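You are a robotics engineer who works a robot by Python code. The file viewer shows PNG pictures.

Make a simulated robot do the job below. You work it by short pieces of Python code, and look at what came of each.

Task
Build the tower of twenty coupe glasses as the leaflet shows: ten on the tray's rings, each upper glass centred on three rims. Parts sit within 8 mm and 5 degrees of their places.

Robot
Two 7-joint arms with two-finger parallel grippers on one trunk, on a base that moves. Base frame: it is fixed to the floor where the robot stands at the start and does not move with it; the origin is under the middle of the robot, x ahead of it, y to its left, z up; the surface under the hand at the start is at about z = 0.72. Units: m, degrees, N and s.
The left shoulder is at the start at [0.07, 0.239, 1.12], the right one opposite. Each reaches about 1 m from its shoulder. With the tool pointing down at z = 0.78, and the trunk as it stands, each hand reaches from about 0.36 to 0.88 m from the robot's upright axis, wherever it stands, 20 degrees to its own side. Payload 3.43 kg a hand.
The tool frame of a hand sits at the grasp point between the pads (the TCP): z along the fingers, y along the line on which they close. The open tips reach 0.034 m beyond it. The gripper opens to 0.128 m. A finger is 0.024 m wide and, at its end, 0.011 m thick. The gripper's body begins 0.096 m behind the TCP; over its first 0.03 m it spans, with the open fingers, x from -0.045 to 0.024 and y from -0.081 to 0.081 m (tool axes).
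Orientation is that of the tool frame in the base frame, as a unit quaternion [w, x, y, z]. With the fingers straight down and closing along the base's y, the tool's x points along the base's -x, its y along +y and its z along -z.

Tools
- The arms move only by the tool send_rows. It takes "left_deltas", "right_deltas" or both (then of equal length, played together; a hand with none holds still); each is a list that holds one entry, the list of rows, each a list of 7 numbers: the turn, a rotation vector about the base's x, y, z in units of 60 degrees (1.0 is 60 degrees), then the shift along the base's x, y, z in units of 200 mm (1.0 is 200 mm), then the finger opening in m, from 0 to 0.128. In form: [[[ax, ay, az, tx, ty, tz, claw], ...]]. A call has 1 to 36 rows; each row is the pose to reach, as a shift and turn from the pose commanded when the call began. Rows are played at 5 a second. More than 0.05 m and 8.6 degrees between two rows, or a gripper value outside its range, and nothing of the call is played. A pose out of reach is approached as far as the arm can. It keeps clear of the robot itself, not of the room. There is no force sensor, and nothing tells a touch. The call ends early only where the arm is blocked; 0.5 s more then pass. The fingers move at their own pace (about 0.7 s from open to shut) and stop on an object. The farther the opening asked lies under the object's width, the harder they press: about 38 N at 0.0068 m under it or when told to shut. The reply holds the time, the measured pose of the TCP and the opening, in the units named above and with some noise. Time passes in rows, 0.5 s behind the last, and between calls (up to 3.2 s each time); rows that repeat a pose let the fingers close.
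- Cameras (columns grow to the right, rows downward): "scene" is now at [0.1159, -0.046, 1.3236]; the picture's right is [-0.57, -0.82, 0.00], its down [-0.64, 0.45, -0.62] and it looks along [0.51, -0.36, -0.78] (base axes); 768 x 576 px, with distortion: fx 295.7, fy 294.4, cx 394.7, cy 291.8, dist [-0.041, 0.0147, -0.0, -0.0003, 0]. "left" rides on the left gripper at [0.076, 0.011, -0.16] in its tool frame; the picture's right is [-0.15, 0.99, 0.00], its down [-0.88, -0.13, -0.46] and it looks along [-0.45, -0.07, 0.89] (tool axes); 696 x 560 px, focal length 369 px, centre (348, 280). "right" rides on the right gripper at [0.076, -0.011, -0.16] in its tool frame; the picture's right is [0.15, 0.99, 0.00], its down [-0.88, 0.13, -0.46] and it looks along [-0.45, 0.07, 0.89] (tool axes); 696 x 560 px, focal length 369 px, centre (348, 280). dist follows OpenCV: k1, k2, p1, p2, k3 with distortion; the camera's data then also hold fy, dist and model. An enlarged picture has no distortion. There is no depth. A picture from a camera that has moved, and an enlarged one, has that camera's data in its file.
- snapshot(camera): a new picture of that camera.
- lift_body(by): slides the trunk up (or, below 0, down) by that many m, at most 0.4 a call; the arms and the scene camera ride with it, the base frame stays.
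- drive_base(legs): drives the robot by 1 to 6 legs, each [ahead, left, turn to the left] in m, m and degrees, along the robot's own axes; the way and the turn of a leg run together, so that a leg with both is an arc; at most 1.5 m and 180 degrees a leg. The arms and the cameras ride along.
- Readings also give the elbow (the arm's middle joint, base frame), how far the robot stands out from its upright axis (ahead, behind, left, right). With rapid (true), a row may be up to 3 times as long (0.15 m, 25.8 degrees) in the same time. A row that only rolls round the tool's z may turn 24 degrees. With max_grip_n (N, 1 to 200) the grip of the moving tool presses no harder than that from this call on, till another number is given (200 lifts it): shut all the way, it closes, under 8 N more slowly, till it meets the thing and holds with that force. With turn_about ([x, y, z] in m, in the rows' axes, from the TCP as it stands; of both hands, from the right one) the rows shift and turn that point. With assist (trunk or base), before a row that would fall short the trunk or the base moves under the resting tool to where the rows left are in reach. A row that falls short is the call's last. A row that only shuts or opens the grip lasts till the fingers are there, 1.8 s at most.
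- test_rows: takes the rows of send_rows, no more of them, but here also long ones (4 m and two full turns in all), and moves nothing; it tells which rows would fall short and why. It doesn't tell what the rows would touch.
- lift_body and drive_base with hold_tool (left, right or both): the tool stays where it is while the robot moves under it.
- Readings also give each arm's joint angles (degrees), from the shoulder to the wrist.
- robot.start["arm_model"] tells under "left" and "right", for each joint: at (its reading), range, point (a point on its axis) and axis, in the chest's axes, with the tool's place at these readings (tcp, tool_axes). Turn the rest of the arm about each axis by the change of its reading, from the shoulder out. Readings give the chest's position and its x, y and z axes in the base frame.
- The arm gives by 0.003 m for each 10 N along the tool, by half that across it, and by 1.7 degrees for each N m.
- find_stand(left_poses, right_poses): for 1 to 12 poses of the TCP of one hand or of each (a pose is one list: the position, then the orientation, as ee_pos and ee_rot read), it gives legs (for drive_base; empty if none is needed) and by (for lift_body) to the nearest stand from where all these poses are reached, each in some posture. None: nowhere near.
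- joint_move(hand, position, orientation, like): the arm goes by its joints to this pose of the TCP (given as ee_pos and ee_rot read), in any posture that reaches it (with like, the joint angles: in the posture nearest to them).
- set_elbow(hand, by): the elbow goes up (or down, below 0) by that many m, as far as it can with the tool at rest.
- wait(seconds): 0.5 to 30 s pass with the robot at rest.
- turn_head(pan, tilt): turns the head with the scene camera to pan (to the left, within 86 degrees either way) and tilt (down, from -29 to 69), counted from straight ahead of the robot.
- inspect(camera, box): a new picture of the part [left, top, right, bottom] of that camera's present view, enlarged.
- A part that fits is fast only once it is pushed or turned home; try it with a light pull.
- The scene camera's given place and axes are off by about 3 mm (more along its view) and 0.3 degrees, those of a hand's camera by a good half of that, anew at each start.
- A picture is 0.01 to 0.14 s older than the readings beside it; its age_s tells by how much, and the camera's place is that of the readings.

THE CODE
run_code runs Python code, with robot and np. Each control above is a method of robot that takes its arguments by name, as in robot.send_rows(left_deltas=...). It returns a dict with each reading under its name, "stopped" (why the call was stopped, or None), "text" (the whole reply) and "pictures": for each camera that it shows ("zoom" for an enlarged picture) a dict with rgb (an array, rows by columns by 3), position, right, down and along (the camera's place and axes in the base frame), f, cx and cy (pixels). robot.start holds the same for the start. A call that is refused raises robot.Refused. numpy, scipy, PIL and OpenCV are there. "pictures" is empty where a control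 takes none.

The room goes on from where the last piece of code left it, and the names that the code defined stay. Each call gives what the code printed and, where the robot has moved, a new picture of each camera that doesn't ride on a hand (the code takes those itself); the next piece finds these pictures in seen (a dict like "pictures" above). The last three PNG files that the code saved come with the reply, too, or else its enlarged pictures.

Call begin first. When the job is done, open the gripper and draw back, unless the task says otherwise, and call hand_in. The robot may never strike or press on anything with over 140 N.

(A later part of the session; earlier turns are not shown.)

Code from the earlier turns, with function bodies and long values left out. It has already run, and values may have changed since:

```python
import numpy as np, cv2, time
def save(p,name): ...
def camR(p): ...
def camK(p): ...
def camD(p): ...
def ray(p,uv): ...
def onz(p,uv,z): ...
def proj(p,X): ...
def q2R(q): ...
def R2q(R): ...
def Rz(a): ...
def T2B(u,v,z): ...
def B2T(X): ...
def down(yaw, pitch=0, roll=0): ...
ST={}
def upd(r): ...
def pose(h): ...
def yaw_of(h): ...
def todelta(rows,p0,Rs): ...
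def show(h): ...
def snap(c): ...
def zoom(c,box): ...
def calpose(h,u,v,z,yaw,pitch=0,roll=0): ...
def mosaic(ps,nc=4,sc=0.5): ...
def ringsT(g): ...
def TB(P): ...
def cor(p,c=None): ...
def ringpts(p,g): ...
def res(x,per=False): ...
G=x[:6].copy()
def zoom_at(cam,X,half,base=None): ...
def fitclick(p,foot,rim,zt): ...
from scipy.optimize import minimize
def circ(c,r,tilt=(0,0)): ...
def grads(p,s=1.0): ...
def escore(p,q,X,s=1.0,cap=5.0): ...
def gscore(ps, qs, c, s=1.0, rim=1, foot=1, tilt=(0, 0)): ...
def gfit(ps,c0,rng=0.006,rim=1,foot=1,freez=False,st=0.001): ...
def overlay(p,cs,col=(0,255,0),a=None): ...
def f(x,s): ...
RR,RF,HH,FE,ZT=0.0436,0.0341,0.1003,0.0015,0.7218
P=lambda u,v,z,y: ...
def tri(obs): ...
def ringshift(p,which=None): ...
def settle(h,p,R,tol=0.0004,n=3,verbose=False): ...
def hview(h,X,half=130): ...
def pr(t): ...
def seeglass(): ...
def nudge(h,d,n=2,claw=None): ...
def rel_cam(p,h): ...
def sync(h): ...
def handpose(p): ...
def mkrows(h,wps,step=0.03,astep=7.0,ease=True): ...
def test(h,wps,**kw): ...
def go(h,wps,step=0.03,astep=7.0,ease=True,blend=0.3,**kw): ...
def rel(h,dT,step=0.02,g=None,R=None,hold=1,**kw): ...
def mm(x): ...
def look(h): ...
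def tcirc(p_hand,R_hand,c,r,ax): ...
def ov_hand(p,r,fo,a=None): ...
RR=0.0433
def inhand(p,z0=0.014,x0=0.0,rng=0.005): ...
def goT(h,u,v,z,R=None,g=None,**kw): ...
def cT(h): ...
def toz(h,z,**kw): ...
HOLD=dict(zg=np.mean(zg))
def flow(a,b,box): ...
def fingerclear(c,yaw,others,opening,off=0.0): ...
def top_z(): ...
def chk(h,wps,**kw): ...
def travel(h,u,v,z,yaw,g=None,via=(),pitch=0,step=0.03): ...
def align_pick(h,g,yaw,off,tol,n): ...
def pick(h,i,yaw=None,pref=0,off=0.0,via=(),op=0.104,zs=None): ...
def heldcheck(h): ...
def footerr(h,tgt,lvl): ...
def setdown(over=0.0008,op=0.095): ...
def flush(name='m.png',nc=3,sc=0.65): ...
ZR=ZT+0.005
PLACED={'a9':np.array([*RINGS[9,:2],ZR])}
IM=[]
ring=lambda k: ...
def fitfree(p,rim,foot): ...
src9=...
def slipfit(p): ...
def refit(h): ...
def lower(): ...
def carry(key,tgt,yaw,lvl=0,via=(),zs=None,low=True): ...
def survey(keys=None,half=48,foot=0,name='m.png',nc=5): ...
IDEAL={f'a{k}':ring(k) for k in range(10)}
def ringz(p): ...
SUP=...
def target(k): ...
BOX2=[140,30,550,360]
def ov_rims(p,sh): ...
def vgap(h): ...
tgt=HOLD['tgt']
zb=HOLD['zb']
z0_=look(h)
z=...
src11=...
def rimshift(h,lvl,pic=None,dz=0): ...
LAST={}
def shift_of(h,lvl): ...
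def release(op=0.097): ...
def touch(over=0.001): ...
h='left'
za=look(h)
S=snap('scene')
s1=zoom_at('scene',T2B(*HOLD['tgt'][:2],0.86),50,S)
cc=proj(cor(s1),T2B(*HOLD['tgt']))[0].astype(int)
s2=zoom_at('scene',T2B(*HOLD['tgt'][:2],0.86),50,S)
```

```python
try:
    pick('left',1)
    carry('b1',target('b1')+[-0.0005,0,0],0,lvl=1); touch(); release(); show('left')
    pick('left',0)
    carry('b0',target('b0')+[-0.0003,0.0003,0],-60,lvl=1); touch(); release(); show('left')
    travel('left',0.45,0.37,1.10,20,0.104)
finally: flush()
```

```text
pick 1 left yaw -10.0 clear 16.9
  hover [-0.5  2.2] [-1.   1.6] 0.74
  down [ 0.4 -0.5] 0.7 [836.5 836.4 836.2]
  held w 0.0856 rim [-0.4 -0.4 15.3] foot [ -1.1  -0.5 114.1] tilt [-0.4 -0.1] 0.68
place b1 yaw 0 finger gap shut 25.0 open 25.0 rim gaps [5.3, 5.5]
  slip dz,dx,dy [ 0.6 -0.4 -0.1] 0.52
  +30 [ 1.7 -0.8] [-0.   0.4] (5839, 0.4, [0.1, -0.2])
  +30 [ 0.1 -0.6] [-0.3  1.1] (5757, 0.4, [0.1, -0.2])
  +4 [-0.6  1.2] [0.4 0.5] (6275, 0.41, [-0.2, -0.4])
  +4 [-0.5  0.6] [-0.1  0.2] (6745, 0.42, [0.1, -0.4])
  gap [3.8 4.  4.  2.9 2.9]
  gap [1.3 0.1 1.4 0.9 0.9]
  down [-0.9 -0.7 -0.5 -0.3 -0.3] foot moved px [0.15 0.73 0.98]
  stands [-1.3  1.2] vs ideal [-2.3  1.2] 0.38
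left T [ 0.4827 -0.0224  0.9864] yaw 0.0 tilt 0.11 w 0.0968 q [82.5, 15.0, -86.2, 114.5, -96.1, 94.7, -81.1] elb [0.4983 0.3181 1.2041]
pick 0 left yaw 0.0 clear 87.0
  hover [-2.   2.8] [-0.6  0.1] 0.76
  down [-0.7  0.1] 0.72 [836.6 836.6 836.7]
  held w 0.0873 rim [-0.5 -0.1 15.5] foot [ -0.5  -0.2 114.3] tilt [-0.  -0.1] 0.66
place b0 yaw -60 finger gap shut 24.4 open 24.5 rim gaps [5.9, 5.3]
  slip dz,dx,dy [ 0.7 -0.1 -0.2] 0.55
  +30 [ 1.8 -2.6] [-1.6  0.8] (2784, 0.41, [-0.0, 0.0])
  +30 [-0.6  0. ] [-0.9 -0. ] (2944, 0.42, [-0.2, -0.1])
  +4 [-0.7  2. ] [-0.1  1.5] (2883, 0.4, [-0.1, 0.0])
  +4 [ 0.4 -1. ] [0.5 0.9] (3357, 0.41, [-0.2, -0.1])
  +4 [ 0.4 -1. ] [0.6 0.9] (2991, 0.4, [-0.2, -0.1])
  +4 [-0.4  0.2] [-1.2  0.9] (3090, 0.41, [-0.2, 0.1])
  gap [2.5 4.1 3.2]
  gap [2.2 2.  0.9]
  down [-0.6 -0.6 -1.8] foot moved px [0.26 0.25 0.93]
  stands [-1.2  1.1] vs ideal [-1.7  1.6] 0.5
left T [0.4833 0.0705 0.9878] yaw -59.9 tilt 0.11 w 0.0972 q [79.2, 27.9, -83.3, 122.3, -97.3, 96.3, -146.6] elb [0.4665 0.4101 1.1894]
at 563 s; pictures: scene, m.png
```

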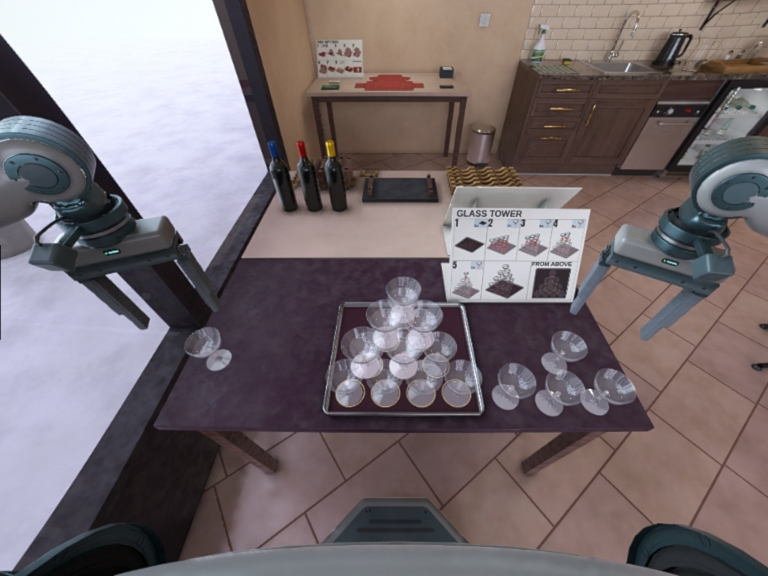

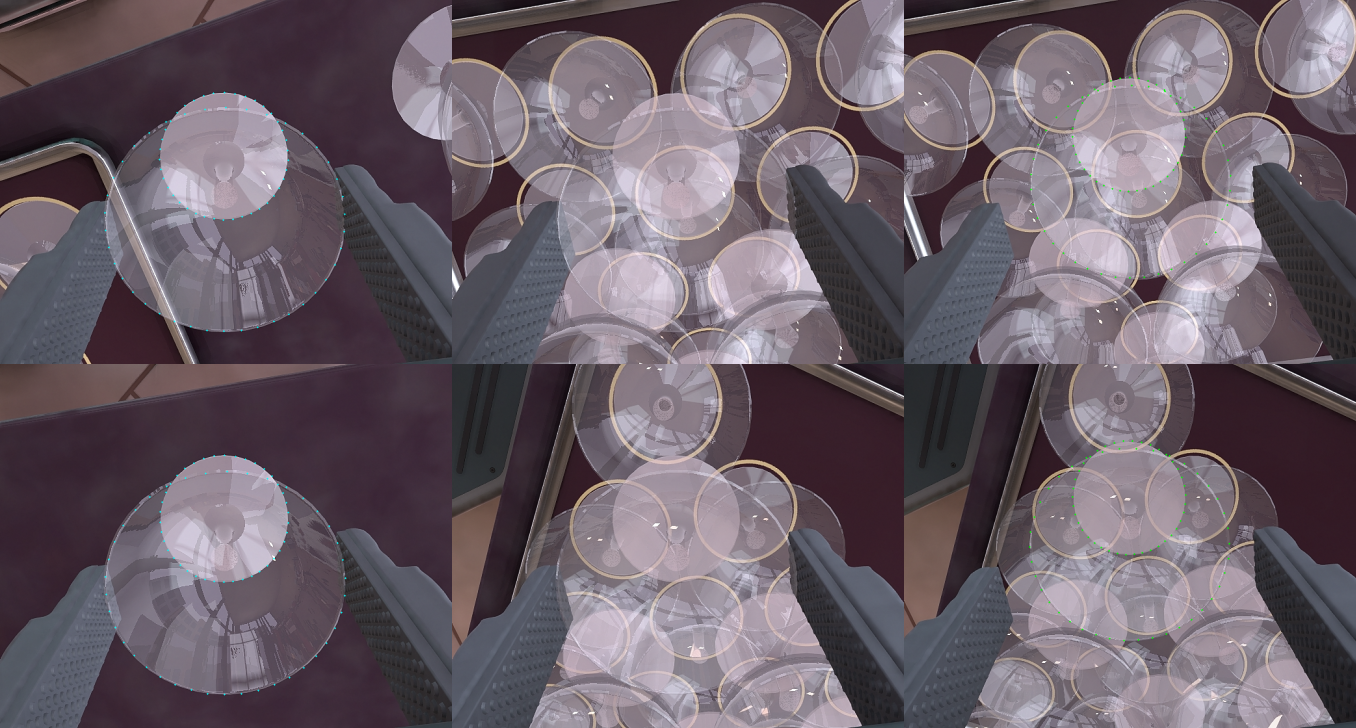

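```python
try:
    pick('right',13,pref=-70)
    carry('b2',target('b2')+[-0.0005,-0.0005,0],-120,lvl=1); touch(); release(); show('right')
    travel('right',0.45,-0.40,1.10,-30,0.104)
finally: flush('a.png')
o=survey(keys=['b5','b3','b4','b0','b1','b2','a0','a3','a1','a2'])
S=snap('scene'); save(zoom_at('scene',T2B(0.54,-0.023,0.82),80,S),'b.png')
```

```text
pick 13 right yaw -70.0 clear 41.1
  hover [ 1.2 -2.5] [-0.5  1.1] 0.67
  down [ 0.7 -0.3] 0.7 [835.7 836.7 835.8]
  held w 0.0866 rim [-1.3  1.8 15.7] foot [ -0.1   0.9 114.5] tilt [ 0.7 -0.5] 0.65
place b2 yaw -120 finger gap shut 23.2 open 23.2 rim gaps [4.6, 5.5]
  slip dz,dx,dy [ 0.4 -0.2 -0.1] 0.63
  +30 [ 0.6 -0.6] [-1.   0.5] (1512, 0.38, [0.0, -0.3])
  +4 [-0.5  0.3] [ 0.1 -0.4] (1540, 0.38, [-0.1, -0.5])
  gap [4.3 4.2 4.1]
  gap [2.  1.  0.9]
  down [-0.8 -1.8 -1.4] foot moved px [-0.42  2.55  0.94]
   rims alone None 1408 [-1.1 -0.9] 0.39
  stands [0.3 0.8] vs ideal [-0.7  0.4] 0.62
right T [ 0.4805 -0.1136  0.9876] yaw -120.0 tilt 0.23 w 0.0967 q [77.9, 33.3, -82.8, 125.1, -98.3, 96.3, 30.8] elb [ 0.4479 -0.4503  1.1916]
scene ring shift [ 0. -0.] 3695
b5 vs ideal [-1.3  0.6] vs kept [-1.4 -1.1] 0.67
b3 vs ideal [-0.2 -0.7] vs kept [-0.1 -0.1] 0.52
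b4 vs ideal [-2.   0.1] vs kept [-1.1  1.2] 0.57
b0 vs ideal [-1.9  1.8] vs kept [-0.2  0.2] 0.54
b1 vs ideal [-4.   1.1] vs kept [-3.  1.] 0.52
b2 vs ideal [-1.5  0.4] vs kept [-0.8 -0. ] 0.59
a0 vs ideal [-1.   2.3] vs kept [-0.1  0.4] 0.51
a3 vs ideal [-2.1  0.2] vs kept [-0.4  0.9] 0.51
a1 vs ideal [-1.2 -0. ] vs kept [-0.7 -0.4] 0.47
a2 vs ideal [-2.7 -0.8] vs kept [-0.4 -0.6] 0.5
at 594 s; pictures: scene, a.png, m.png, b.png
```

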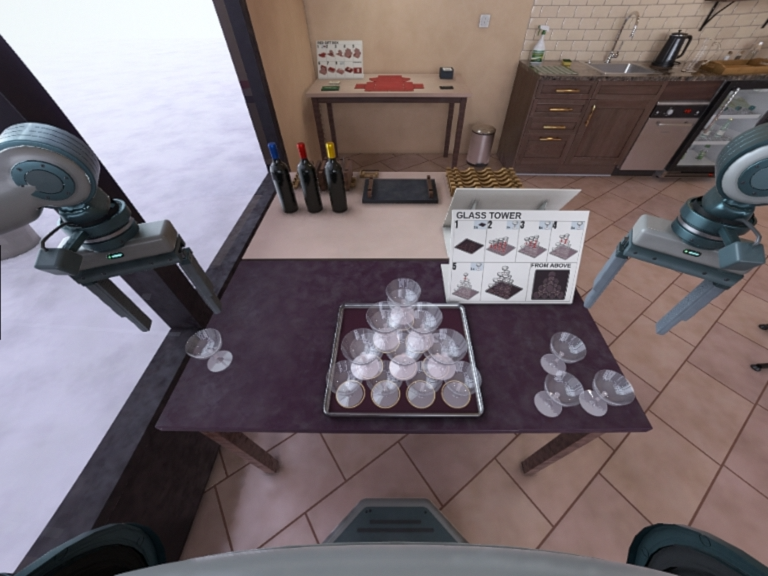

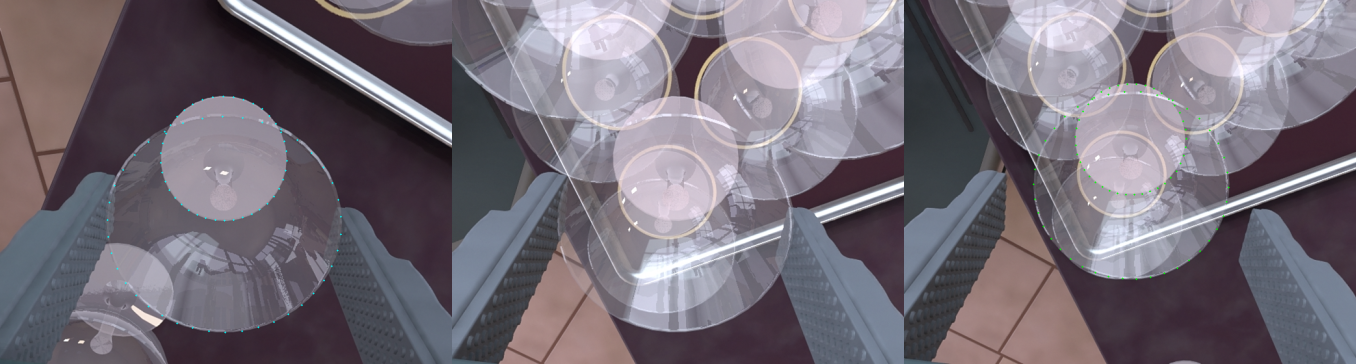

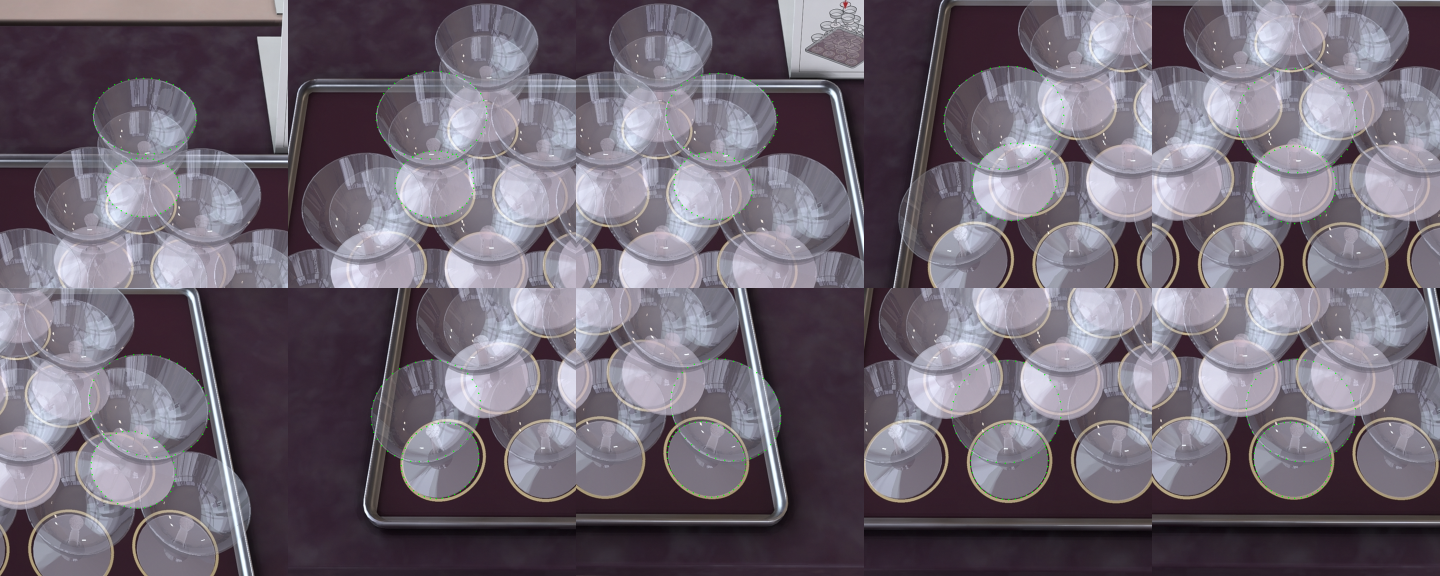

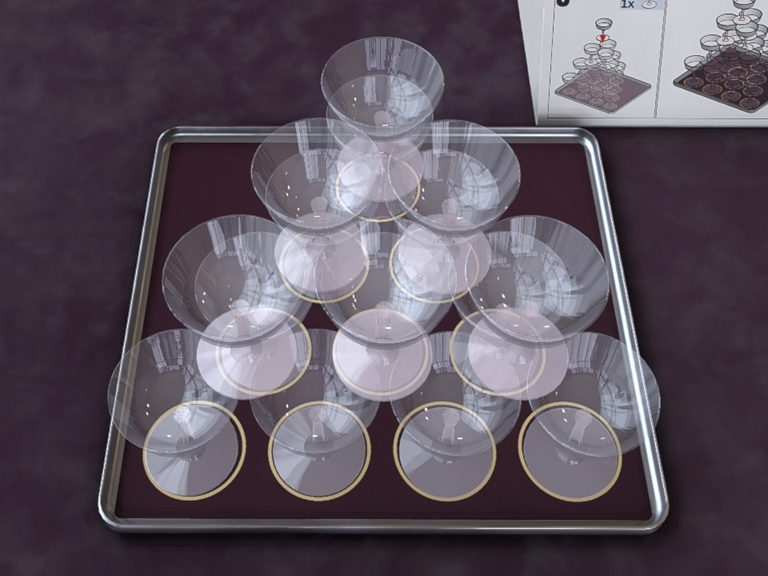

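```python
for k in ('b5','b3','b4','b0','b1','b2'):
    c=o[k]+[0.0009,0,0]; PLACED[k]=(PLACED[k]+c)/2 if k!='b1' else np.array([*(IDEAL[k][:2]+[-0.0027,0.0011]),c[2]]); PLACED[k][2]=ZR+0.0991
upd(robot.lift_body(by=0.06)); upd(robot.wait(seconds=1)); sync('left'); sync('right'); print(ST['chest position']); show('left'); show('right')
try:
    pick('right',16,pref=-30)
    carry('c2',target('c2'),-10,lvl=2); IM.append(ov_rims(LAST['p'],LAST['sh'])); touch(over=0.0009); release(); show('right')
    travel('right',0.45,-0.40,1.16,-30,0.104)
finally: flush(nc=2,sc=1)
```

```text
[-0.036, -0.1428, 1.3255]
left T [0.4496 0.3709 1.1609] yaw 19.8 tilt 0.26 w 0.1042 q [84.1, 71.2, -69.7, 128.9, -82.0, 102.4, -102.0] elb [0.2461 0.6304 1.3206]
right T [ 0.4513 -0.4013  1.1622] yaw -29.9 tilt 0.26 w 0.1036 q [78.7, 73.3, -63.2, 126.9, -82.8, 104.6, -96.1] elb [ 0.2312 -0.6437  1.3117]
pick 16 right yaw -30.0 clear 28.2
  hover [ 1.8 -3. ] [-1.  -1.6] 0.7
  down [ 0.4 -0.1] 0.65 [836.5 836.  836.1]
  held w 0.086 rim [-1.3  1.6 15.8] foot [ -0.9   1.  114.6] tilt [ 0.2 -0.3] 0.67
place c2 yaw -10 finger gap shut 1000.0 open 1000.0 rim gaps []
  slip dz,dx,dy [-0.2 -0.2 -0. ] 0.54
   rims alone None 1249 [ 0.5 -0.2] 0.37
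  +30 [-1.4 -0.1] [ 0.5 -0.2] (1249, 0.37)
   rims alone None 1374 [-0.   0.5] 0.35
  +4 [ 1. -0.] [-0.   0.5] (1374, 0.35)
   rims alone None 1364 [1.1 0.5] 0.37
  +4 [ 0.2 -0.2] [1.1 0.5] (1364, 0.37)
  gap [4.1 4.  4.1]
  gap [1.8 1.1 1. ]
  down [ 0.5 -1.1 -1.2] foot moved px [0.28 0.95 0.98]
   rims alone None 1038 [1.1 0.6] 0.39
  stands [ 0.8 -0.2] vs ideal [ 0.6 -0.2] 0.59
right T [ 0.5901 -0.0241  1.0871] yaw -9.9 tilt 0.11 w 0.0974 q [82.7, 18.6, -80.8, 99.1, -96.0, 97.7, -90.5] elb [ 0.4937 -0.3477  1.2852]
at 628 s; pictures: scene, m.png
```

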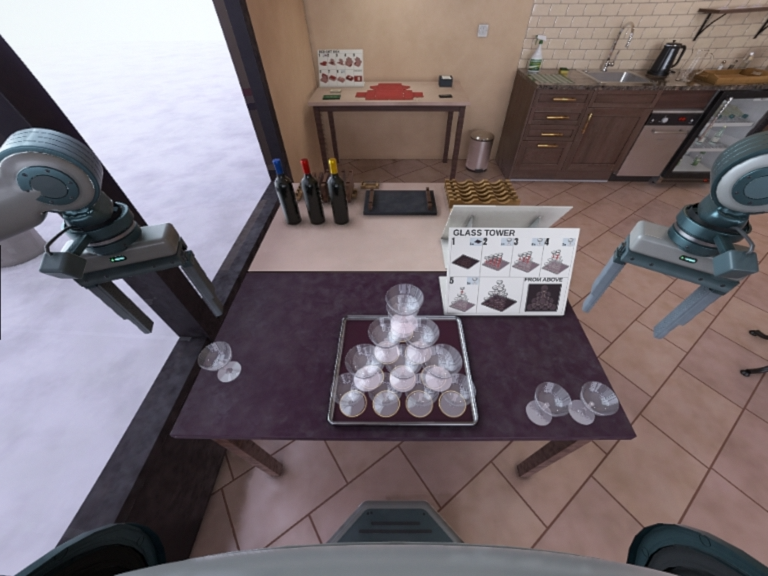

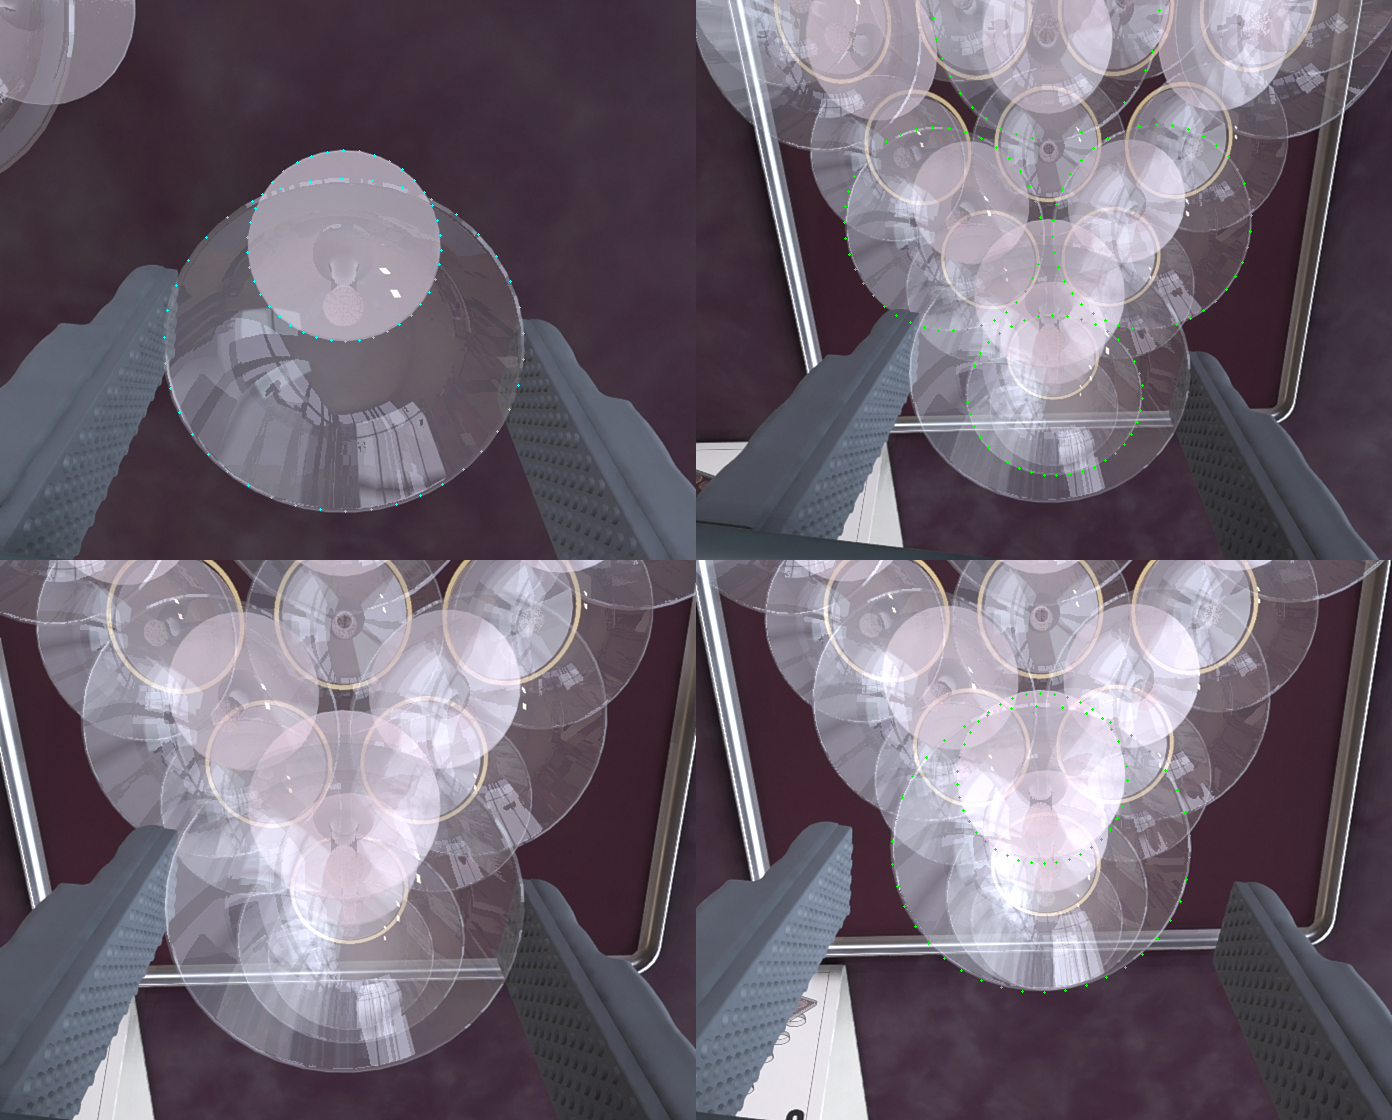

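```python
try:
    pick('left',2)
    carry('c0',target('c0'),-15,lvl=2); IM.append(ov_rims(LAST['p'],LAST['sh'])); touch(over=0.0009); release(); show('left')
    travel('left',0.45,0.37,1.20,20,0.104)
    pick('right',14,pref=-60)
    carry('c1',target('c1')+[0,-0.0003,0],-120,lvl=2); IM.append(ov_rims(LAST['p'],LAST['sh'])); touch(over=0.0009); release(); show('right')
    travel('right',0.45,-0.42,1.16,-30,0.104)
finally: flush('a.png',nc=4,sc=0.55)
o=survey(keys=['c2','c0','c1','b0','b2','b1'],nc=3)
```

```text
pick 2 left yaw 0.0 clear 286.9
  hover [-1.3  4.4] [-1.4  0.7] 0.73
  down [ 0.3 -0.8] 0.72 [835.7 834.6 835.8]
  held w 0.0875 rim [-1.2 -0.4 14.3] foot [ -0.7   0.2 113.1] tilt [0.3 0.4] 0.64
place c0 yaw -15 finger gap shut 37.4 open 38.8 rim gaps [6.3]
  slip dz,dx,dy [ 0.5 -0.1 -0.1] 0.53
  +30 [ 1.9 -1.5] [-0.6  1.4] (1932, 0.38, [0.3, -0.2])
  +30 [ 0.1 -1.1] [-0.6  0.7] (1959, 0.38, [0.3, -0.5])
  +4 [-0.8  0.4] [0.8 1.3] (2242, 0.39, [0.3, -0.3])
  gap [3.5 3.2 3.8]
  gap [2.5 0.3 1.3]
  down [-0.5  0.6 -0.9] foot moved px [-0.08  0.59  0.97]
  stands [-0.9  1. ] vs ideal [-1.6  1.4] 0.55
left T [0.5091 0.0241 1.0863] yaw -14.9 tilt 0.00 w 0.0976 q [84.8, 21.5, -88.1, 114.5, -94.6, 91.9, -102.2] elb [0.4891 0.3642 1.315 ]
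pick 14 right yaw -60.0 clear 47.6
  hover [ 1.1 -2.1] [0.3 0.2] 0.71
  down [ 0.4 -0.4] 0.7 [838.8 837.6 836.9]
  held w 0.0874 rim [-1.6  2.2 17.4] foot [ -1.2   0.6 116.2] tilt [ 0.2 -0.9] 0.64
place c1 yaw -120 finger gap shut 23.2 open 23.2 rim gaps [6.1, 6.4]
  slip dz,dx,dy [ 0.  -0.2  0.1] 0.55
   rims alone None 252 [-0.7 -1.1] 0.32
  +30 [0.1 0.2] [-0.7 -1.1] (252, 0.32)
   rims alone None 157 [ 0.2 -2. ] 0.33
  +4 [0.7 0.1] [ 0.2 -2. ] (157, 0.33)
  gap [4.9 4.6 4.3]
  gap [1.5 0.8 0.7]
  down [-0.3 -0.9 -1.2] foot moved px [0.1  0.74 0.92]
   rims alone None 292 [-1.6 -1. ] 0.33
  stands [-0.   0.5] vs ideal [-0.8  0.4] 0.59
right T [ 0.5111 -0.0673  1.0885] yaw -119.9 tilt 0.32 w 0.0971 q [81.0, 26.7, -83.8, 116.9, -96.1, 95.3, 29.6] elb [ 0.4734 -0.4034  1.2966]
scene ring shift [0. 0.] 3112
c2 vs ideal [-0.9 -1.3] vs kept [-1.6 -1.1] 0.63
c0 vs ideal [-1.   2.3] vs kept [0.6 1. ] 0.53
c1 vs ideal [-0.9  1.5] vs kept [-0.1  1.1] 0.6
b0 vs ideal [-1.1  2. ] vs kept [0.2 0.3] 0.55
b2 vs ideal [-1.   1.2] vs kept [-0.4  0.9] 0.51
b1 vs ideal [-2.6  1. ] vs kept [ 0.1 -0.1] 0.45
at 696 s; pictures: scene, a.png, m.png
```

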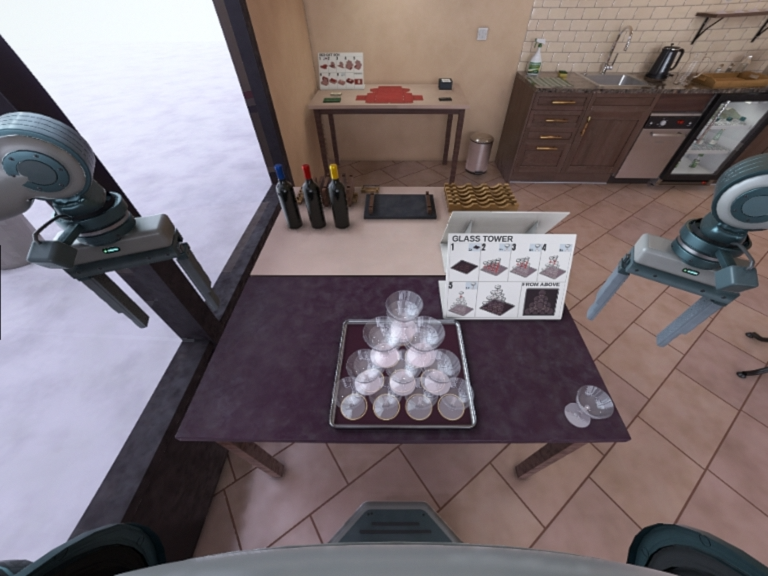

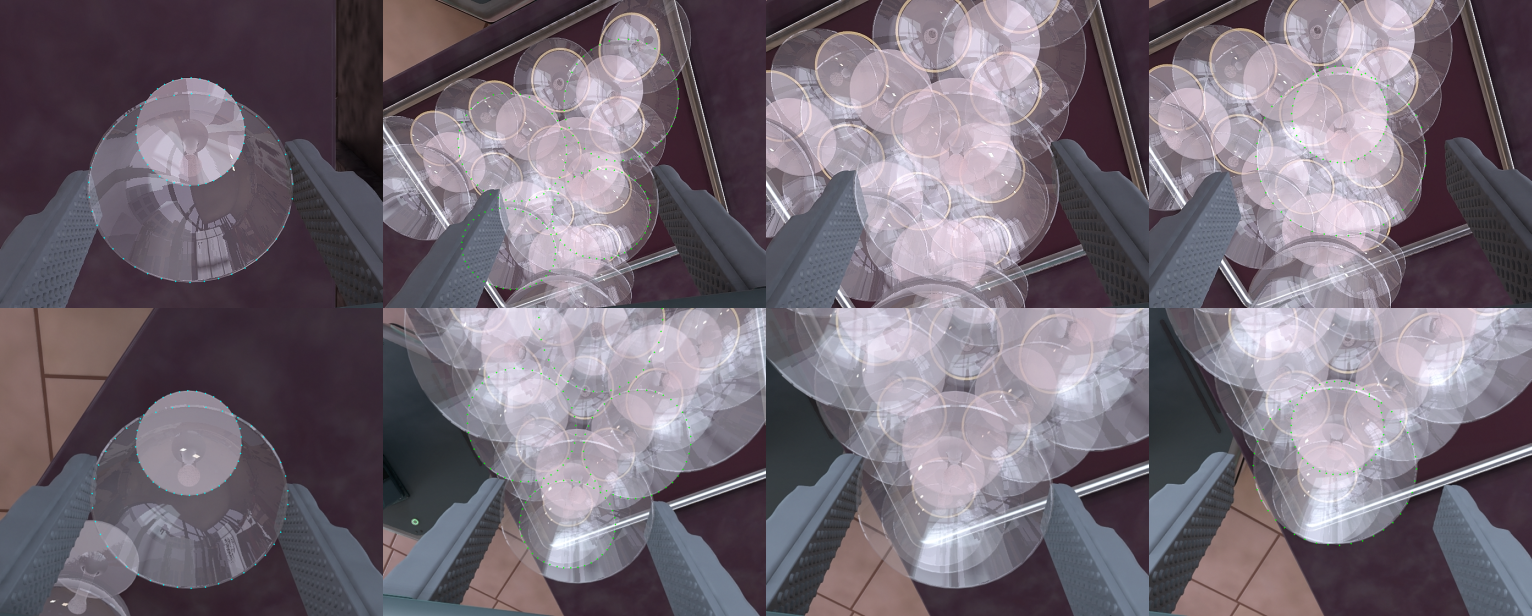

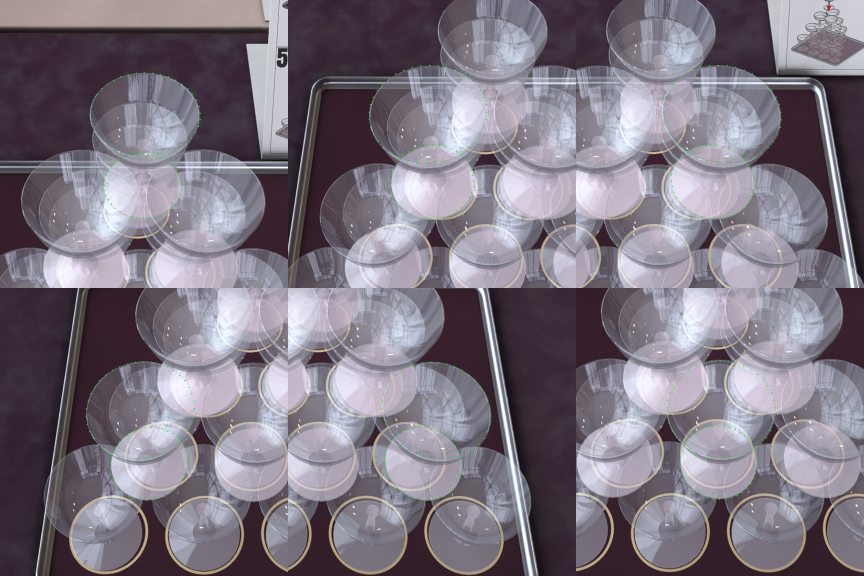

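```python
for k in ('c2','c0','c1'):
    PLACED[k]=(PLACED[k]+o[k])/2; PLACED[k][2]-=0.0005
try:
    pick('right',15,pref=-30)
    carry('d',target('d'),-10,lvl=3); IM.append(ov_rims(LAST['p'],LAST['sh'])); show('right')
finally: flush('a.png',nc=2,sc=1)
S=snap('scene'); save(zoom_at('scene',T2B(0.538,-0.023,1.04),70,S),'b.png')
```

```text
pick 15 right yaw -30.0 clear 249.5
  hover [ 2.5 -2.7] [ 0.1 -0.7] 0.7
  down [0.  0.8] 0.66 [837.4 835.6 836.7]
  held w 0.0874 rim [ 0.2  2.1 16.2] foot [  0.4   1.6 115. ] tilt [ 0.1 -0.3] 0.62
place d yaw -10 finger gap shut 1000.0 open 1000.0 rim gaps []
  slip dz,dx,dy [-0.1 -0.4 -0.2] 0.51
   rims alone None 795 [0.8 0.7] 0.41
  +30 [-0.1 -1.1] [0.8 0.7] (795, 0.41)
   rims alone None 938 [ 1.2 -0.6] 0.41
  +4 [0.5 0.3] [ 1.2 -0.6] (938, 0.41)
right T [ 0.537  -0.022   1.1481] yaw -10.2 tilt 0.16 w 0.0874 q [85.3, 19.7, -79.2, 109.0, -91.5, 100.0, -81.1] elb [ 0.4932 -0.3529  1.3301]
at 719 s; pictures: scene, a.png, b.png
```

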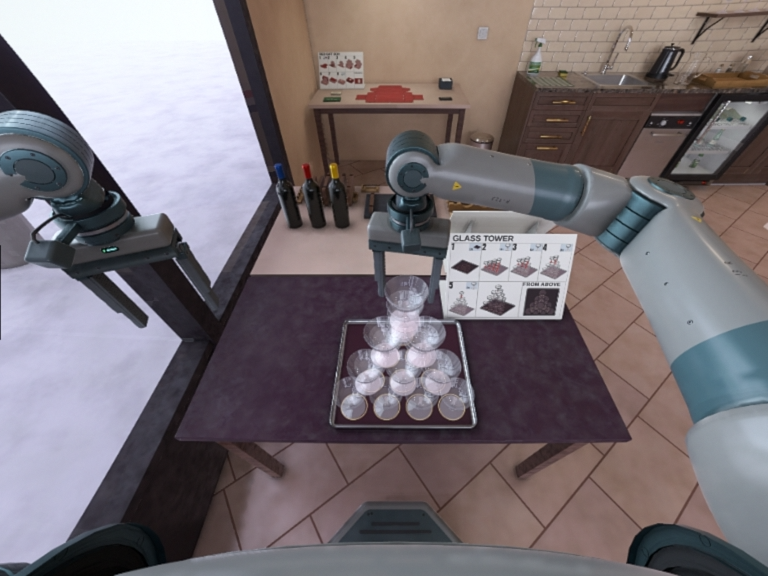

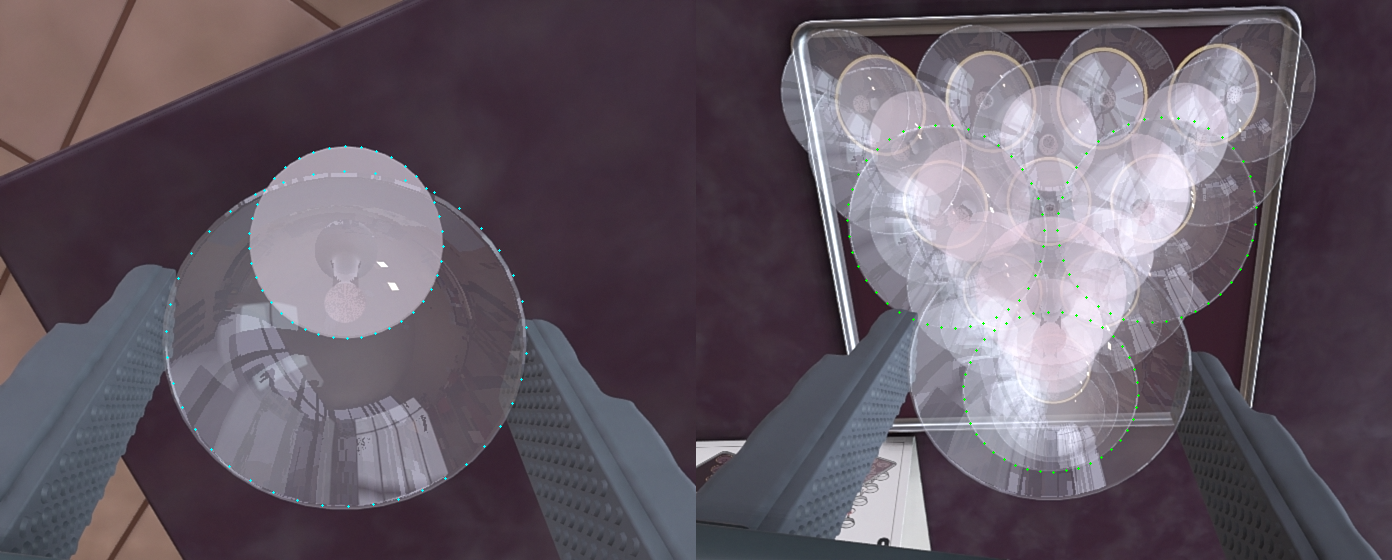

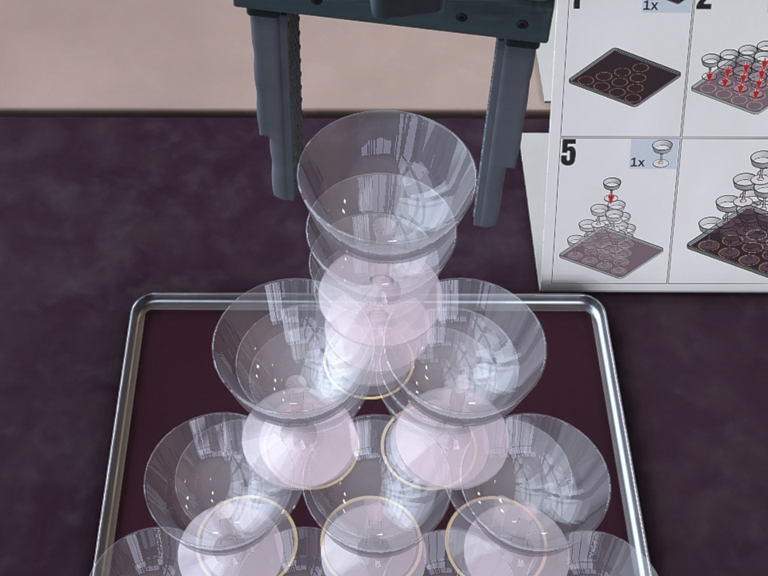

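```python
try:
    touch(over=0.0009); release(op=0.099)
    travel('right',0.45,-0.42,1.23,-30,0.104)
finally: flush('a.png',nc=2,sc=1)
upd(robot.wait(seconds=3))
S=snap('scene'); save(zoom_at('scene',T2B(0.538,-0.023,0.92),95,S),'b.png'); show('left'); show('right')
```

```text
gap [5.6 5.1 4.5]
  gap [-0.1  0.   0.4]
  down [-0.8 -0.9 -0.6] foot moved px [0.28 0.45 0.99]
   rims alone None 787 [0.8 0.1] 0.42
  stands [1.9 0.1] vs ideal [1.5 0.4] 0.61
left T [0.4492 0.3686 1.1992] yaw 20.0 tilt 0.00 w 0.1037 q [91.4, 71.5, -77.4, 128.8, -81.0, 100.4, -102.1] elb [0.246  0.6337 1.3664]
right T [ 0.4498 -0.4187  1.2311] yaw -29.7 tilt 0.16 w 0.1035 q [95.1, 75.8, -76.3, 124.7, -78.1, 104.3, -99.7] elb [ 0.2132 -0.6492  1.3764]
at 732 s; pictures: scene, a.png, b.png
```

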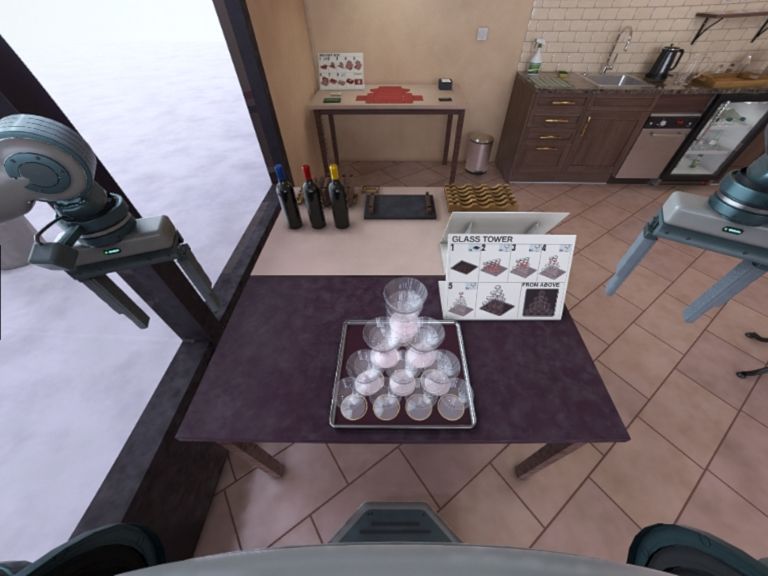

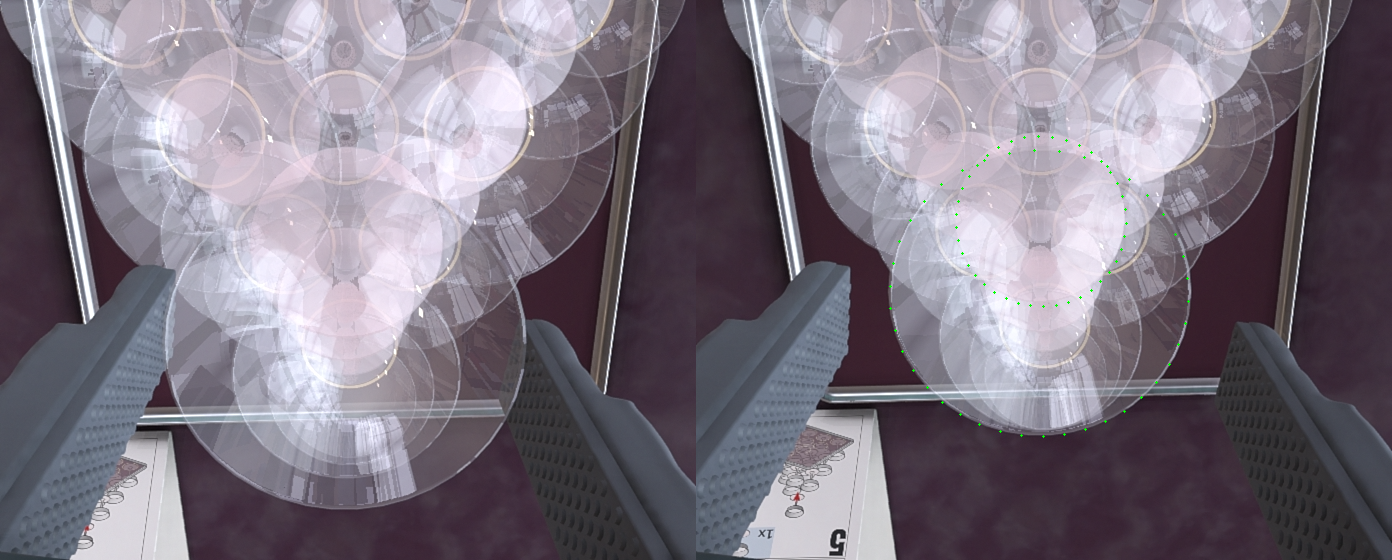

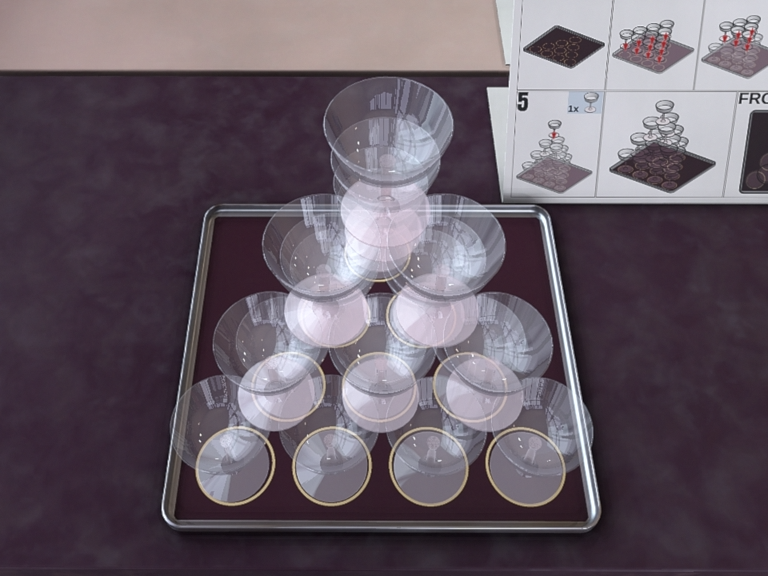

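```python
for h in ('left','right'): go(h,[(None,None,0.128)])
def views():
    S=snap('scene'); return {k:zoom_at('scene',T2B(*c[:2],c[2]+0.055),52,S) for k,c in PLACED.items()}
VA=views(); print(ST['chest position'])
upd(robot.lift_body(by=-0.23)); upd(robot.turn_head(pan=0,tilt=42)); upd(robot.wait(seconds=2)); sync('left'); sync('right'); show('left'); show('right')
VB=views(); ims=[]; FIN={}
for k,c0 in PLACED.items():
    ps=[VA[k],VB[k]]; qs=[cor(p) for p in ps]
    c,s=gfit(ps,c0,rng=0.004); FIN[k]=c
    cr,sr=gfit(ps,c,rng=0.003,foot=0); cf,sf=gfit(ps,c,rng=0.002,rim=0)
    tilt=np.degrees(np.linalg.norm((cr-cf)[:2])/HH)
    ref=np.mean([FIN[j] for j in SUP[k]],0) if k in SUP else IDEAL[k]
    print(k,'off ideal %.1f mm'%(np.linalg.norm((c-IDEAL[k])[:2])*1e3),'off support centre %.1f'%(np.linalg.norm((c-ref)[:2])*1e3),'tilt %.1f'%tilt,round(s,2),round(sr,2),round(sf,2))
S=snap('scene'); f1=zoom_at('scene',T2B(0.52,-0.023,0.92),135,S); save(f1,'b.png'); save(overlay(f1,list(IDEAL[k]*[1,1,0]+[0,0,PLACED[k][2]] for k in PLACED)),'a.png')
upd(robot.wait(seconds=15)); f2=zoom_at('scene',T2B(0.52,-0.023,0.92),135,S)
cc=proj(cor(f1),T2B(*PLACED['d'][:2],PLACED['d'][2]+0.08))[0].astype(int)
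print('top glass drift px',flow(f1,f2,(cc[0]-70,max(cc[1]-50,13),cc[0]+70,cc[1]+80)),'whole',flow(f1,f2,(200,200,570,550)))
```

```text
[-0.0363, -0.1426, 1.3572]
left T [0.4502 0.3695 0.9688] yaw 20.0 tilt 0.00 w 0.1281 q [91.7, 71.5, -78.1, 128.7, -81.2, 100.1, -102.2] elb [0.2436 0.6339 1.1412]
right T [ 0.4501 -0.4185  1.0004] yaw -29.7 tilt 0.16 w 0.1279 q [95.7, 75.9, -77.4, 124.8, -78.2, 103.8, -99.7] elb [ 0.2157 -0.6483  1.1483]
a9 off ideal 4.4 mm off support centre 4.4 tilt 1.9 0.22 0.18 0.28
a7 off ideal 1.5 mm off support centre 1.5 tilt 2.1 0.27 0.29 0.36
a8 off ideal 4.1 mm off support centre 4.1 tilt 1.9 0.29 0.3 0.41
a5 off ideal 1.3 mm off support centre 1.3 tilt 1.3 0.34 0.29 0.41
a4 off ideal 1.1 mm off support centre 1.1 tilt 1.8 0.41 0.38 0.45
a6 off ideal 2.6 mm off support centre 2.6 tilt 1.5 0.38 0.37 0.43
a1 off ideal 0.5 mm off support centre 0.5 tilt 0.7 0.49 0.37 0.59
a2 off ideal 1.7 mm off support centre 1.7 tilt 0.9 0.49 0.42 0.61
a0 off ideal 2.4 mm off support centre 2.4 tilt 0.2 0.54 0.48 0.6
a3 off ideal 1.5 mm off support centre 1.5 tilt 0.5 0.55 0.48 0.62
b5 off ideal 0.6 mm off support centre 3.5 tilt 0.2 0.29 0.32 0.28
b3 off ideal 1.1 mm off support centre 1.4 tilt 0.3 0.38 0.39 0.39
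b4 off ideal 0.7 mm off support centre 0.6 tilt 0.2 0.41 0.43 0.4
b1 off ideal 2.5 mm off support centre 2.2 tilt 1.6 0.46 0.29 0.59
b0 off ideal 2.0 mm off support centre 1.7 tilt 0.2 0.54 0.49 0.6
b2 off ideal 0.8 mm off support centre 0.5 tilt 0.2 0.57 0.54 0.61
c2 off ideal 0.9 mm off support centre 0.9 tilt 0.3 0.39 0.43 0.36
c0 off ideal 2.2 mm off support centre 1.3 tilt 0.2 0.51 0.51 0.53
c1 off ideal 1.7 mm off support centre 1.2 tilt 0.2 0.47 0.46 0.49
d off ideal 0.7 mm off support centre 0.8 tilt 0.7 0.48 0.54 0.47
top glass drift px [0.   0.01 1.  ] whole [-0. -0.  1.]
at 754 s; pictures: scene, b.png, a.png
```

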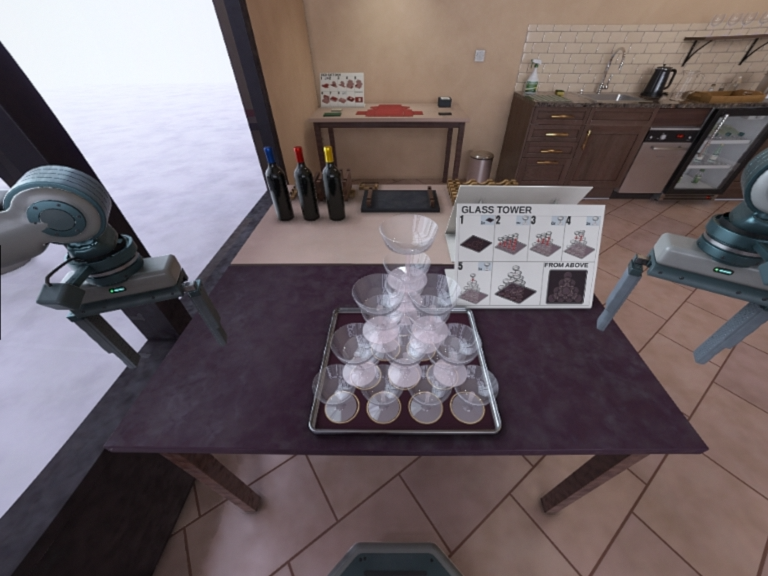

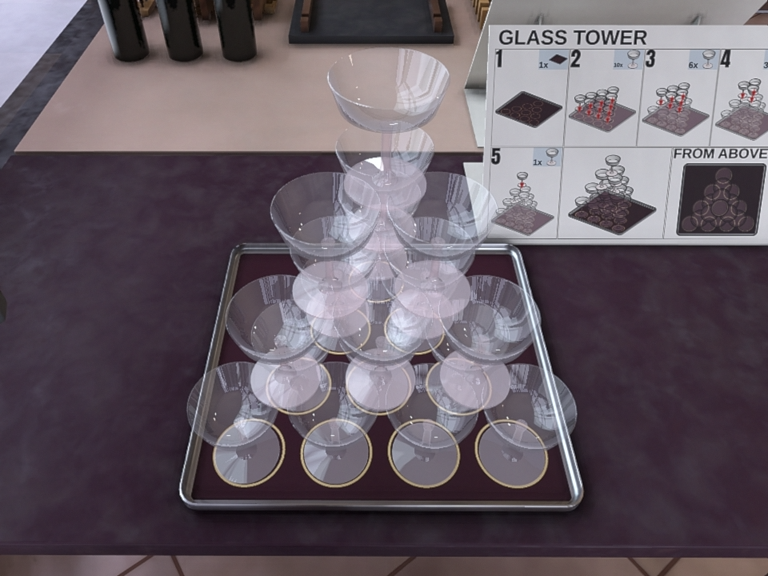

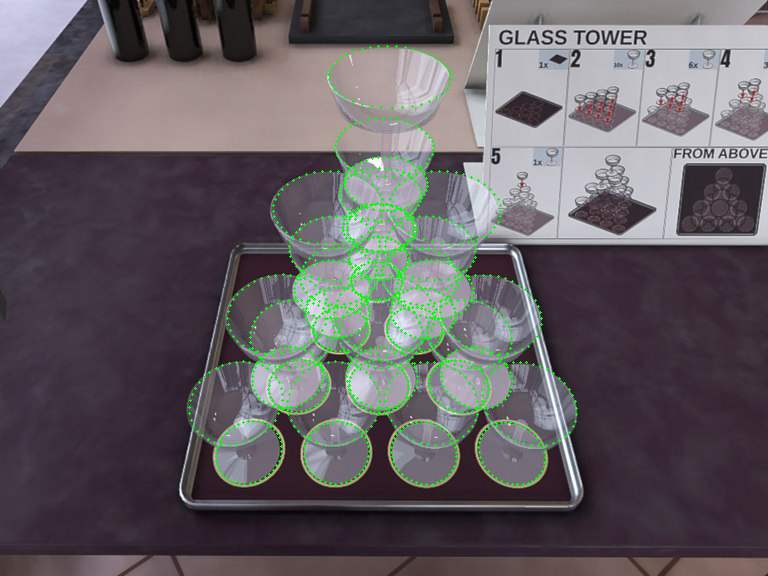

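```python
IM.clear()
for h,(u,v,z,yaw,pit),keys,park in (('left',(0.72,0.24,0.96,-45,20),('a9','a7','a4','b5','b3'),(0.45,0.37,1.05,20)),('right',(0.63,-0.28,0.98,50,20),('a9','a8','a6','b5','b4'),(0.45,-0.42,1.05,-30))):
    wp=[(T2B(u,v,z),down(yaw,pit),None)]; t=test(h,wp)
    if 'every row' not in t: print(h,t); continue
    go(h,wp,step=0.02); upd(robot.wait(seconds=0.5)); b=snap(h)
    p=zoom_at(h,T2B(0.64,-0.023,0.80),140,b); cs=[]
    for k in keys:
        zk=zoom_at(h,T2B(*PLACED[k][:2],PLACED[k][2]+0.05),100,b)
        c,s=gfit([zk],PLACED[k],rng=0.005); cs.append(c); print(h,k,mm(c-IDEAL[k])[:2],round(s,2))
    IM.append(overlay(p,cs[:3]))
    go(h,[(T2B(*park[:3]),down(park[3]),None)],step=0.02)
flush('a.png',nc=2,sc=1)
upd(robot.wait(seconds=1)); S=snap('scene'); save(zoom_at('scene',T2B(0.52,-0.023,0.92),135,S),'b.png'); show('left'); show('right')
```

```text
left left hand would fall short: row 11, 12 (row 11: joint 7 at its end (1 is at the shoulder); short by 0.01 m and 2.0 degrees; another posture of the arm reaches the last pose; with assist the robot looks for a place from which the rows are in reach)
right right hand would fall short: row 13, 14 (row 13: joint 7 at its end (1 is at the shoulder); short by 0.007 m and 3.0 degrees; another posture of the arm reaches the last pose; with assist the robot looks for a place from which the rows are in reach)
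left T [0.4502 0.3695 0.9688] yaw 20.0 tilt 0.00 w 0.1281 q [91.7, 71.5, -78.2, 128.7, -81.2, 100.1, -102.2] elb [0.2436 0.6339 1.1412]
right T [ 0.4501 -0.4185  1.0004] yaw -29.7 tilt 0.16 w 0.1279 q [95.7, 75.9, -77.4, 124.8, -78.2, 103.8, -99.7] elb [ 0.2157 -0.6483  1.1483]
at 755 s; pictures: scene, b.png
```

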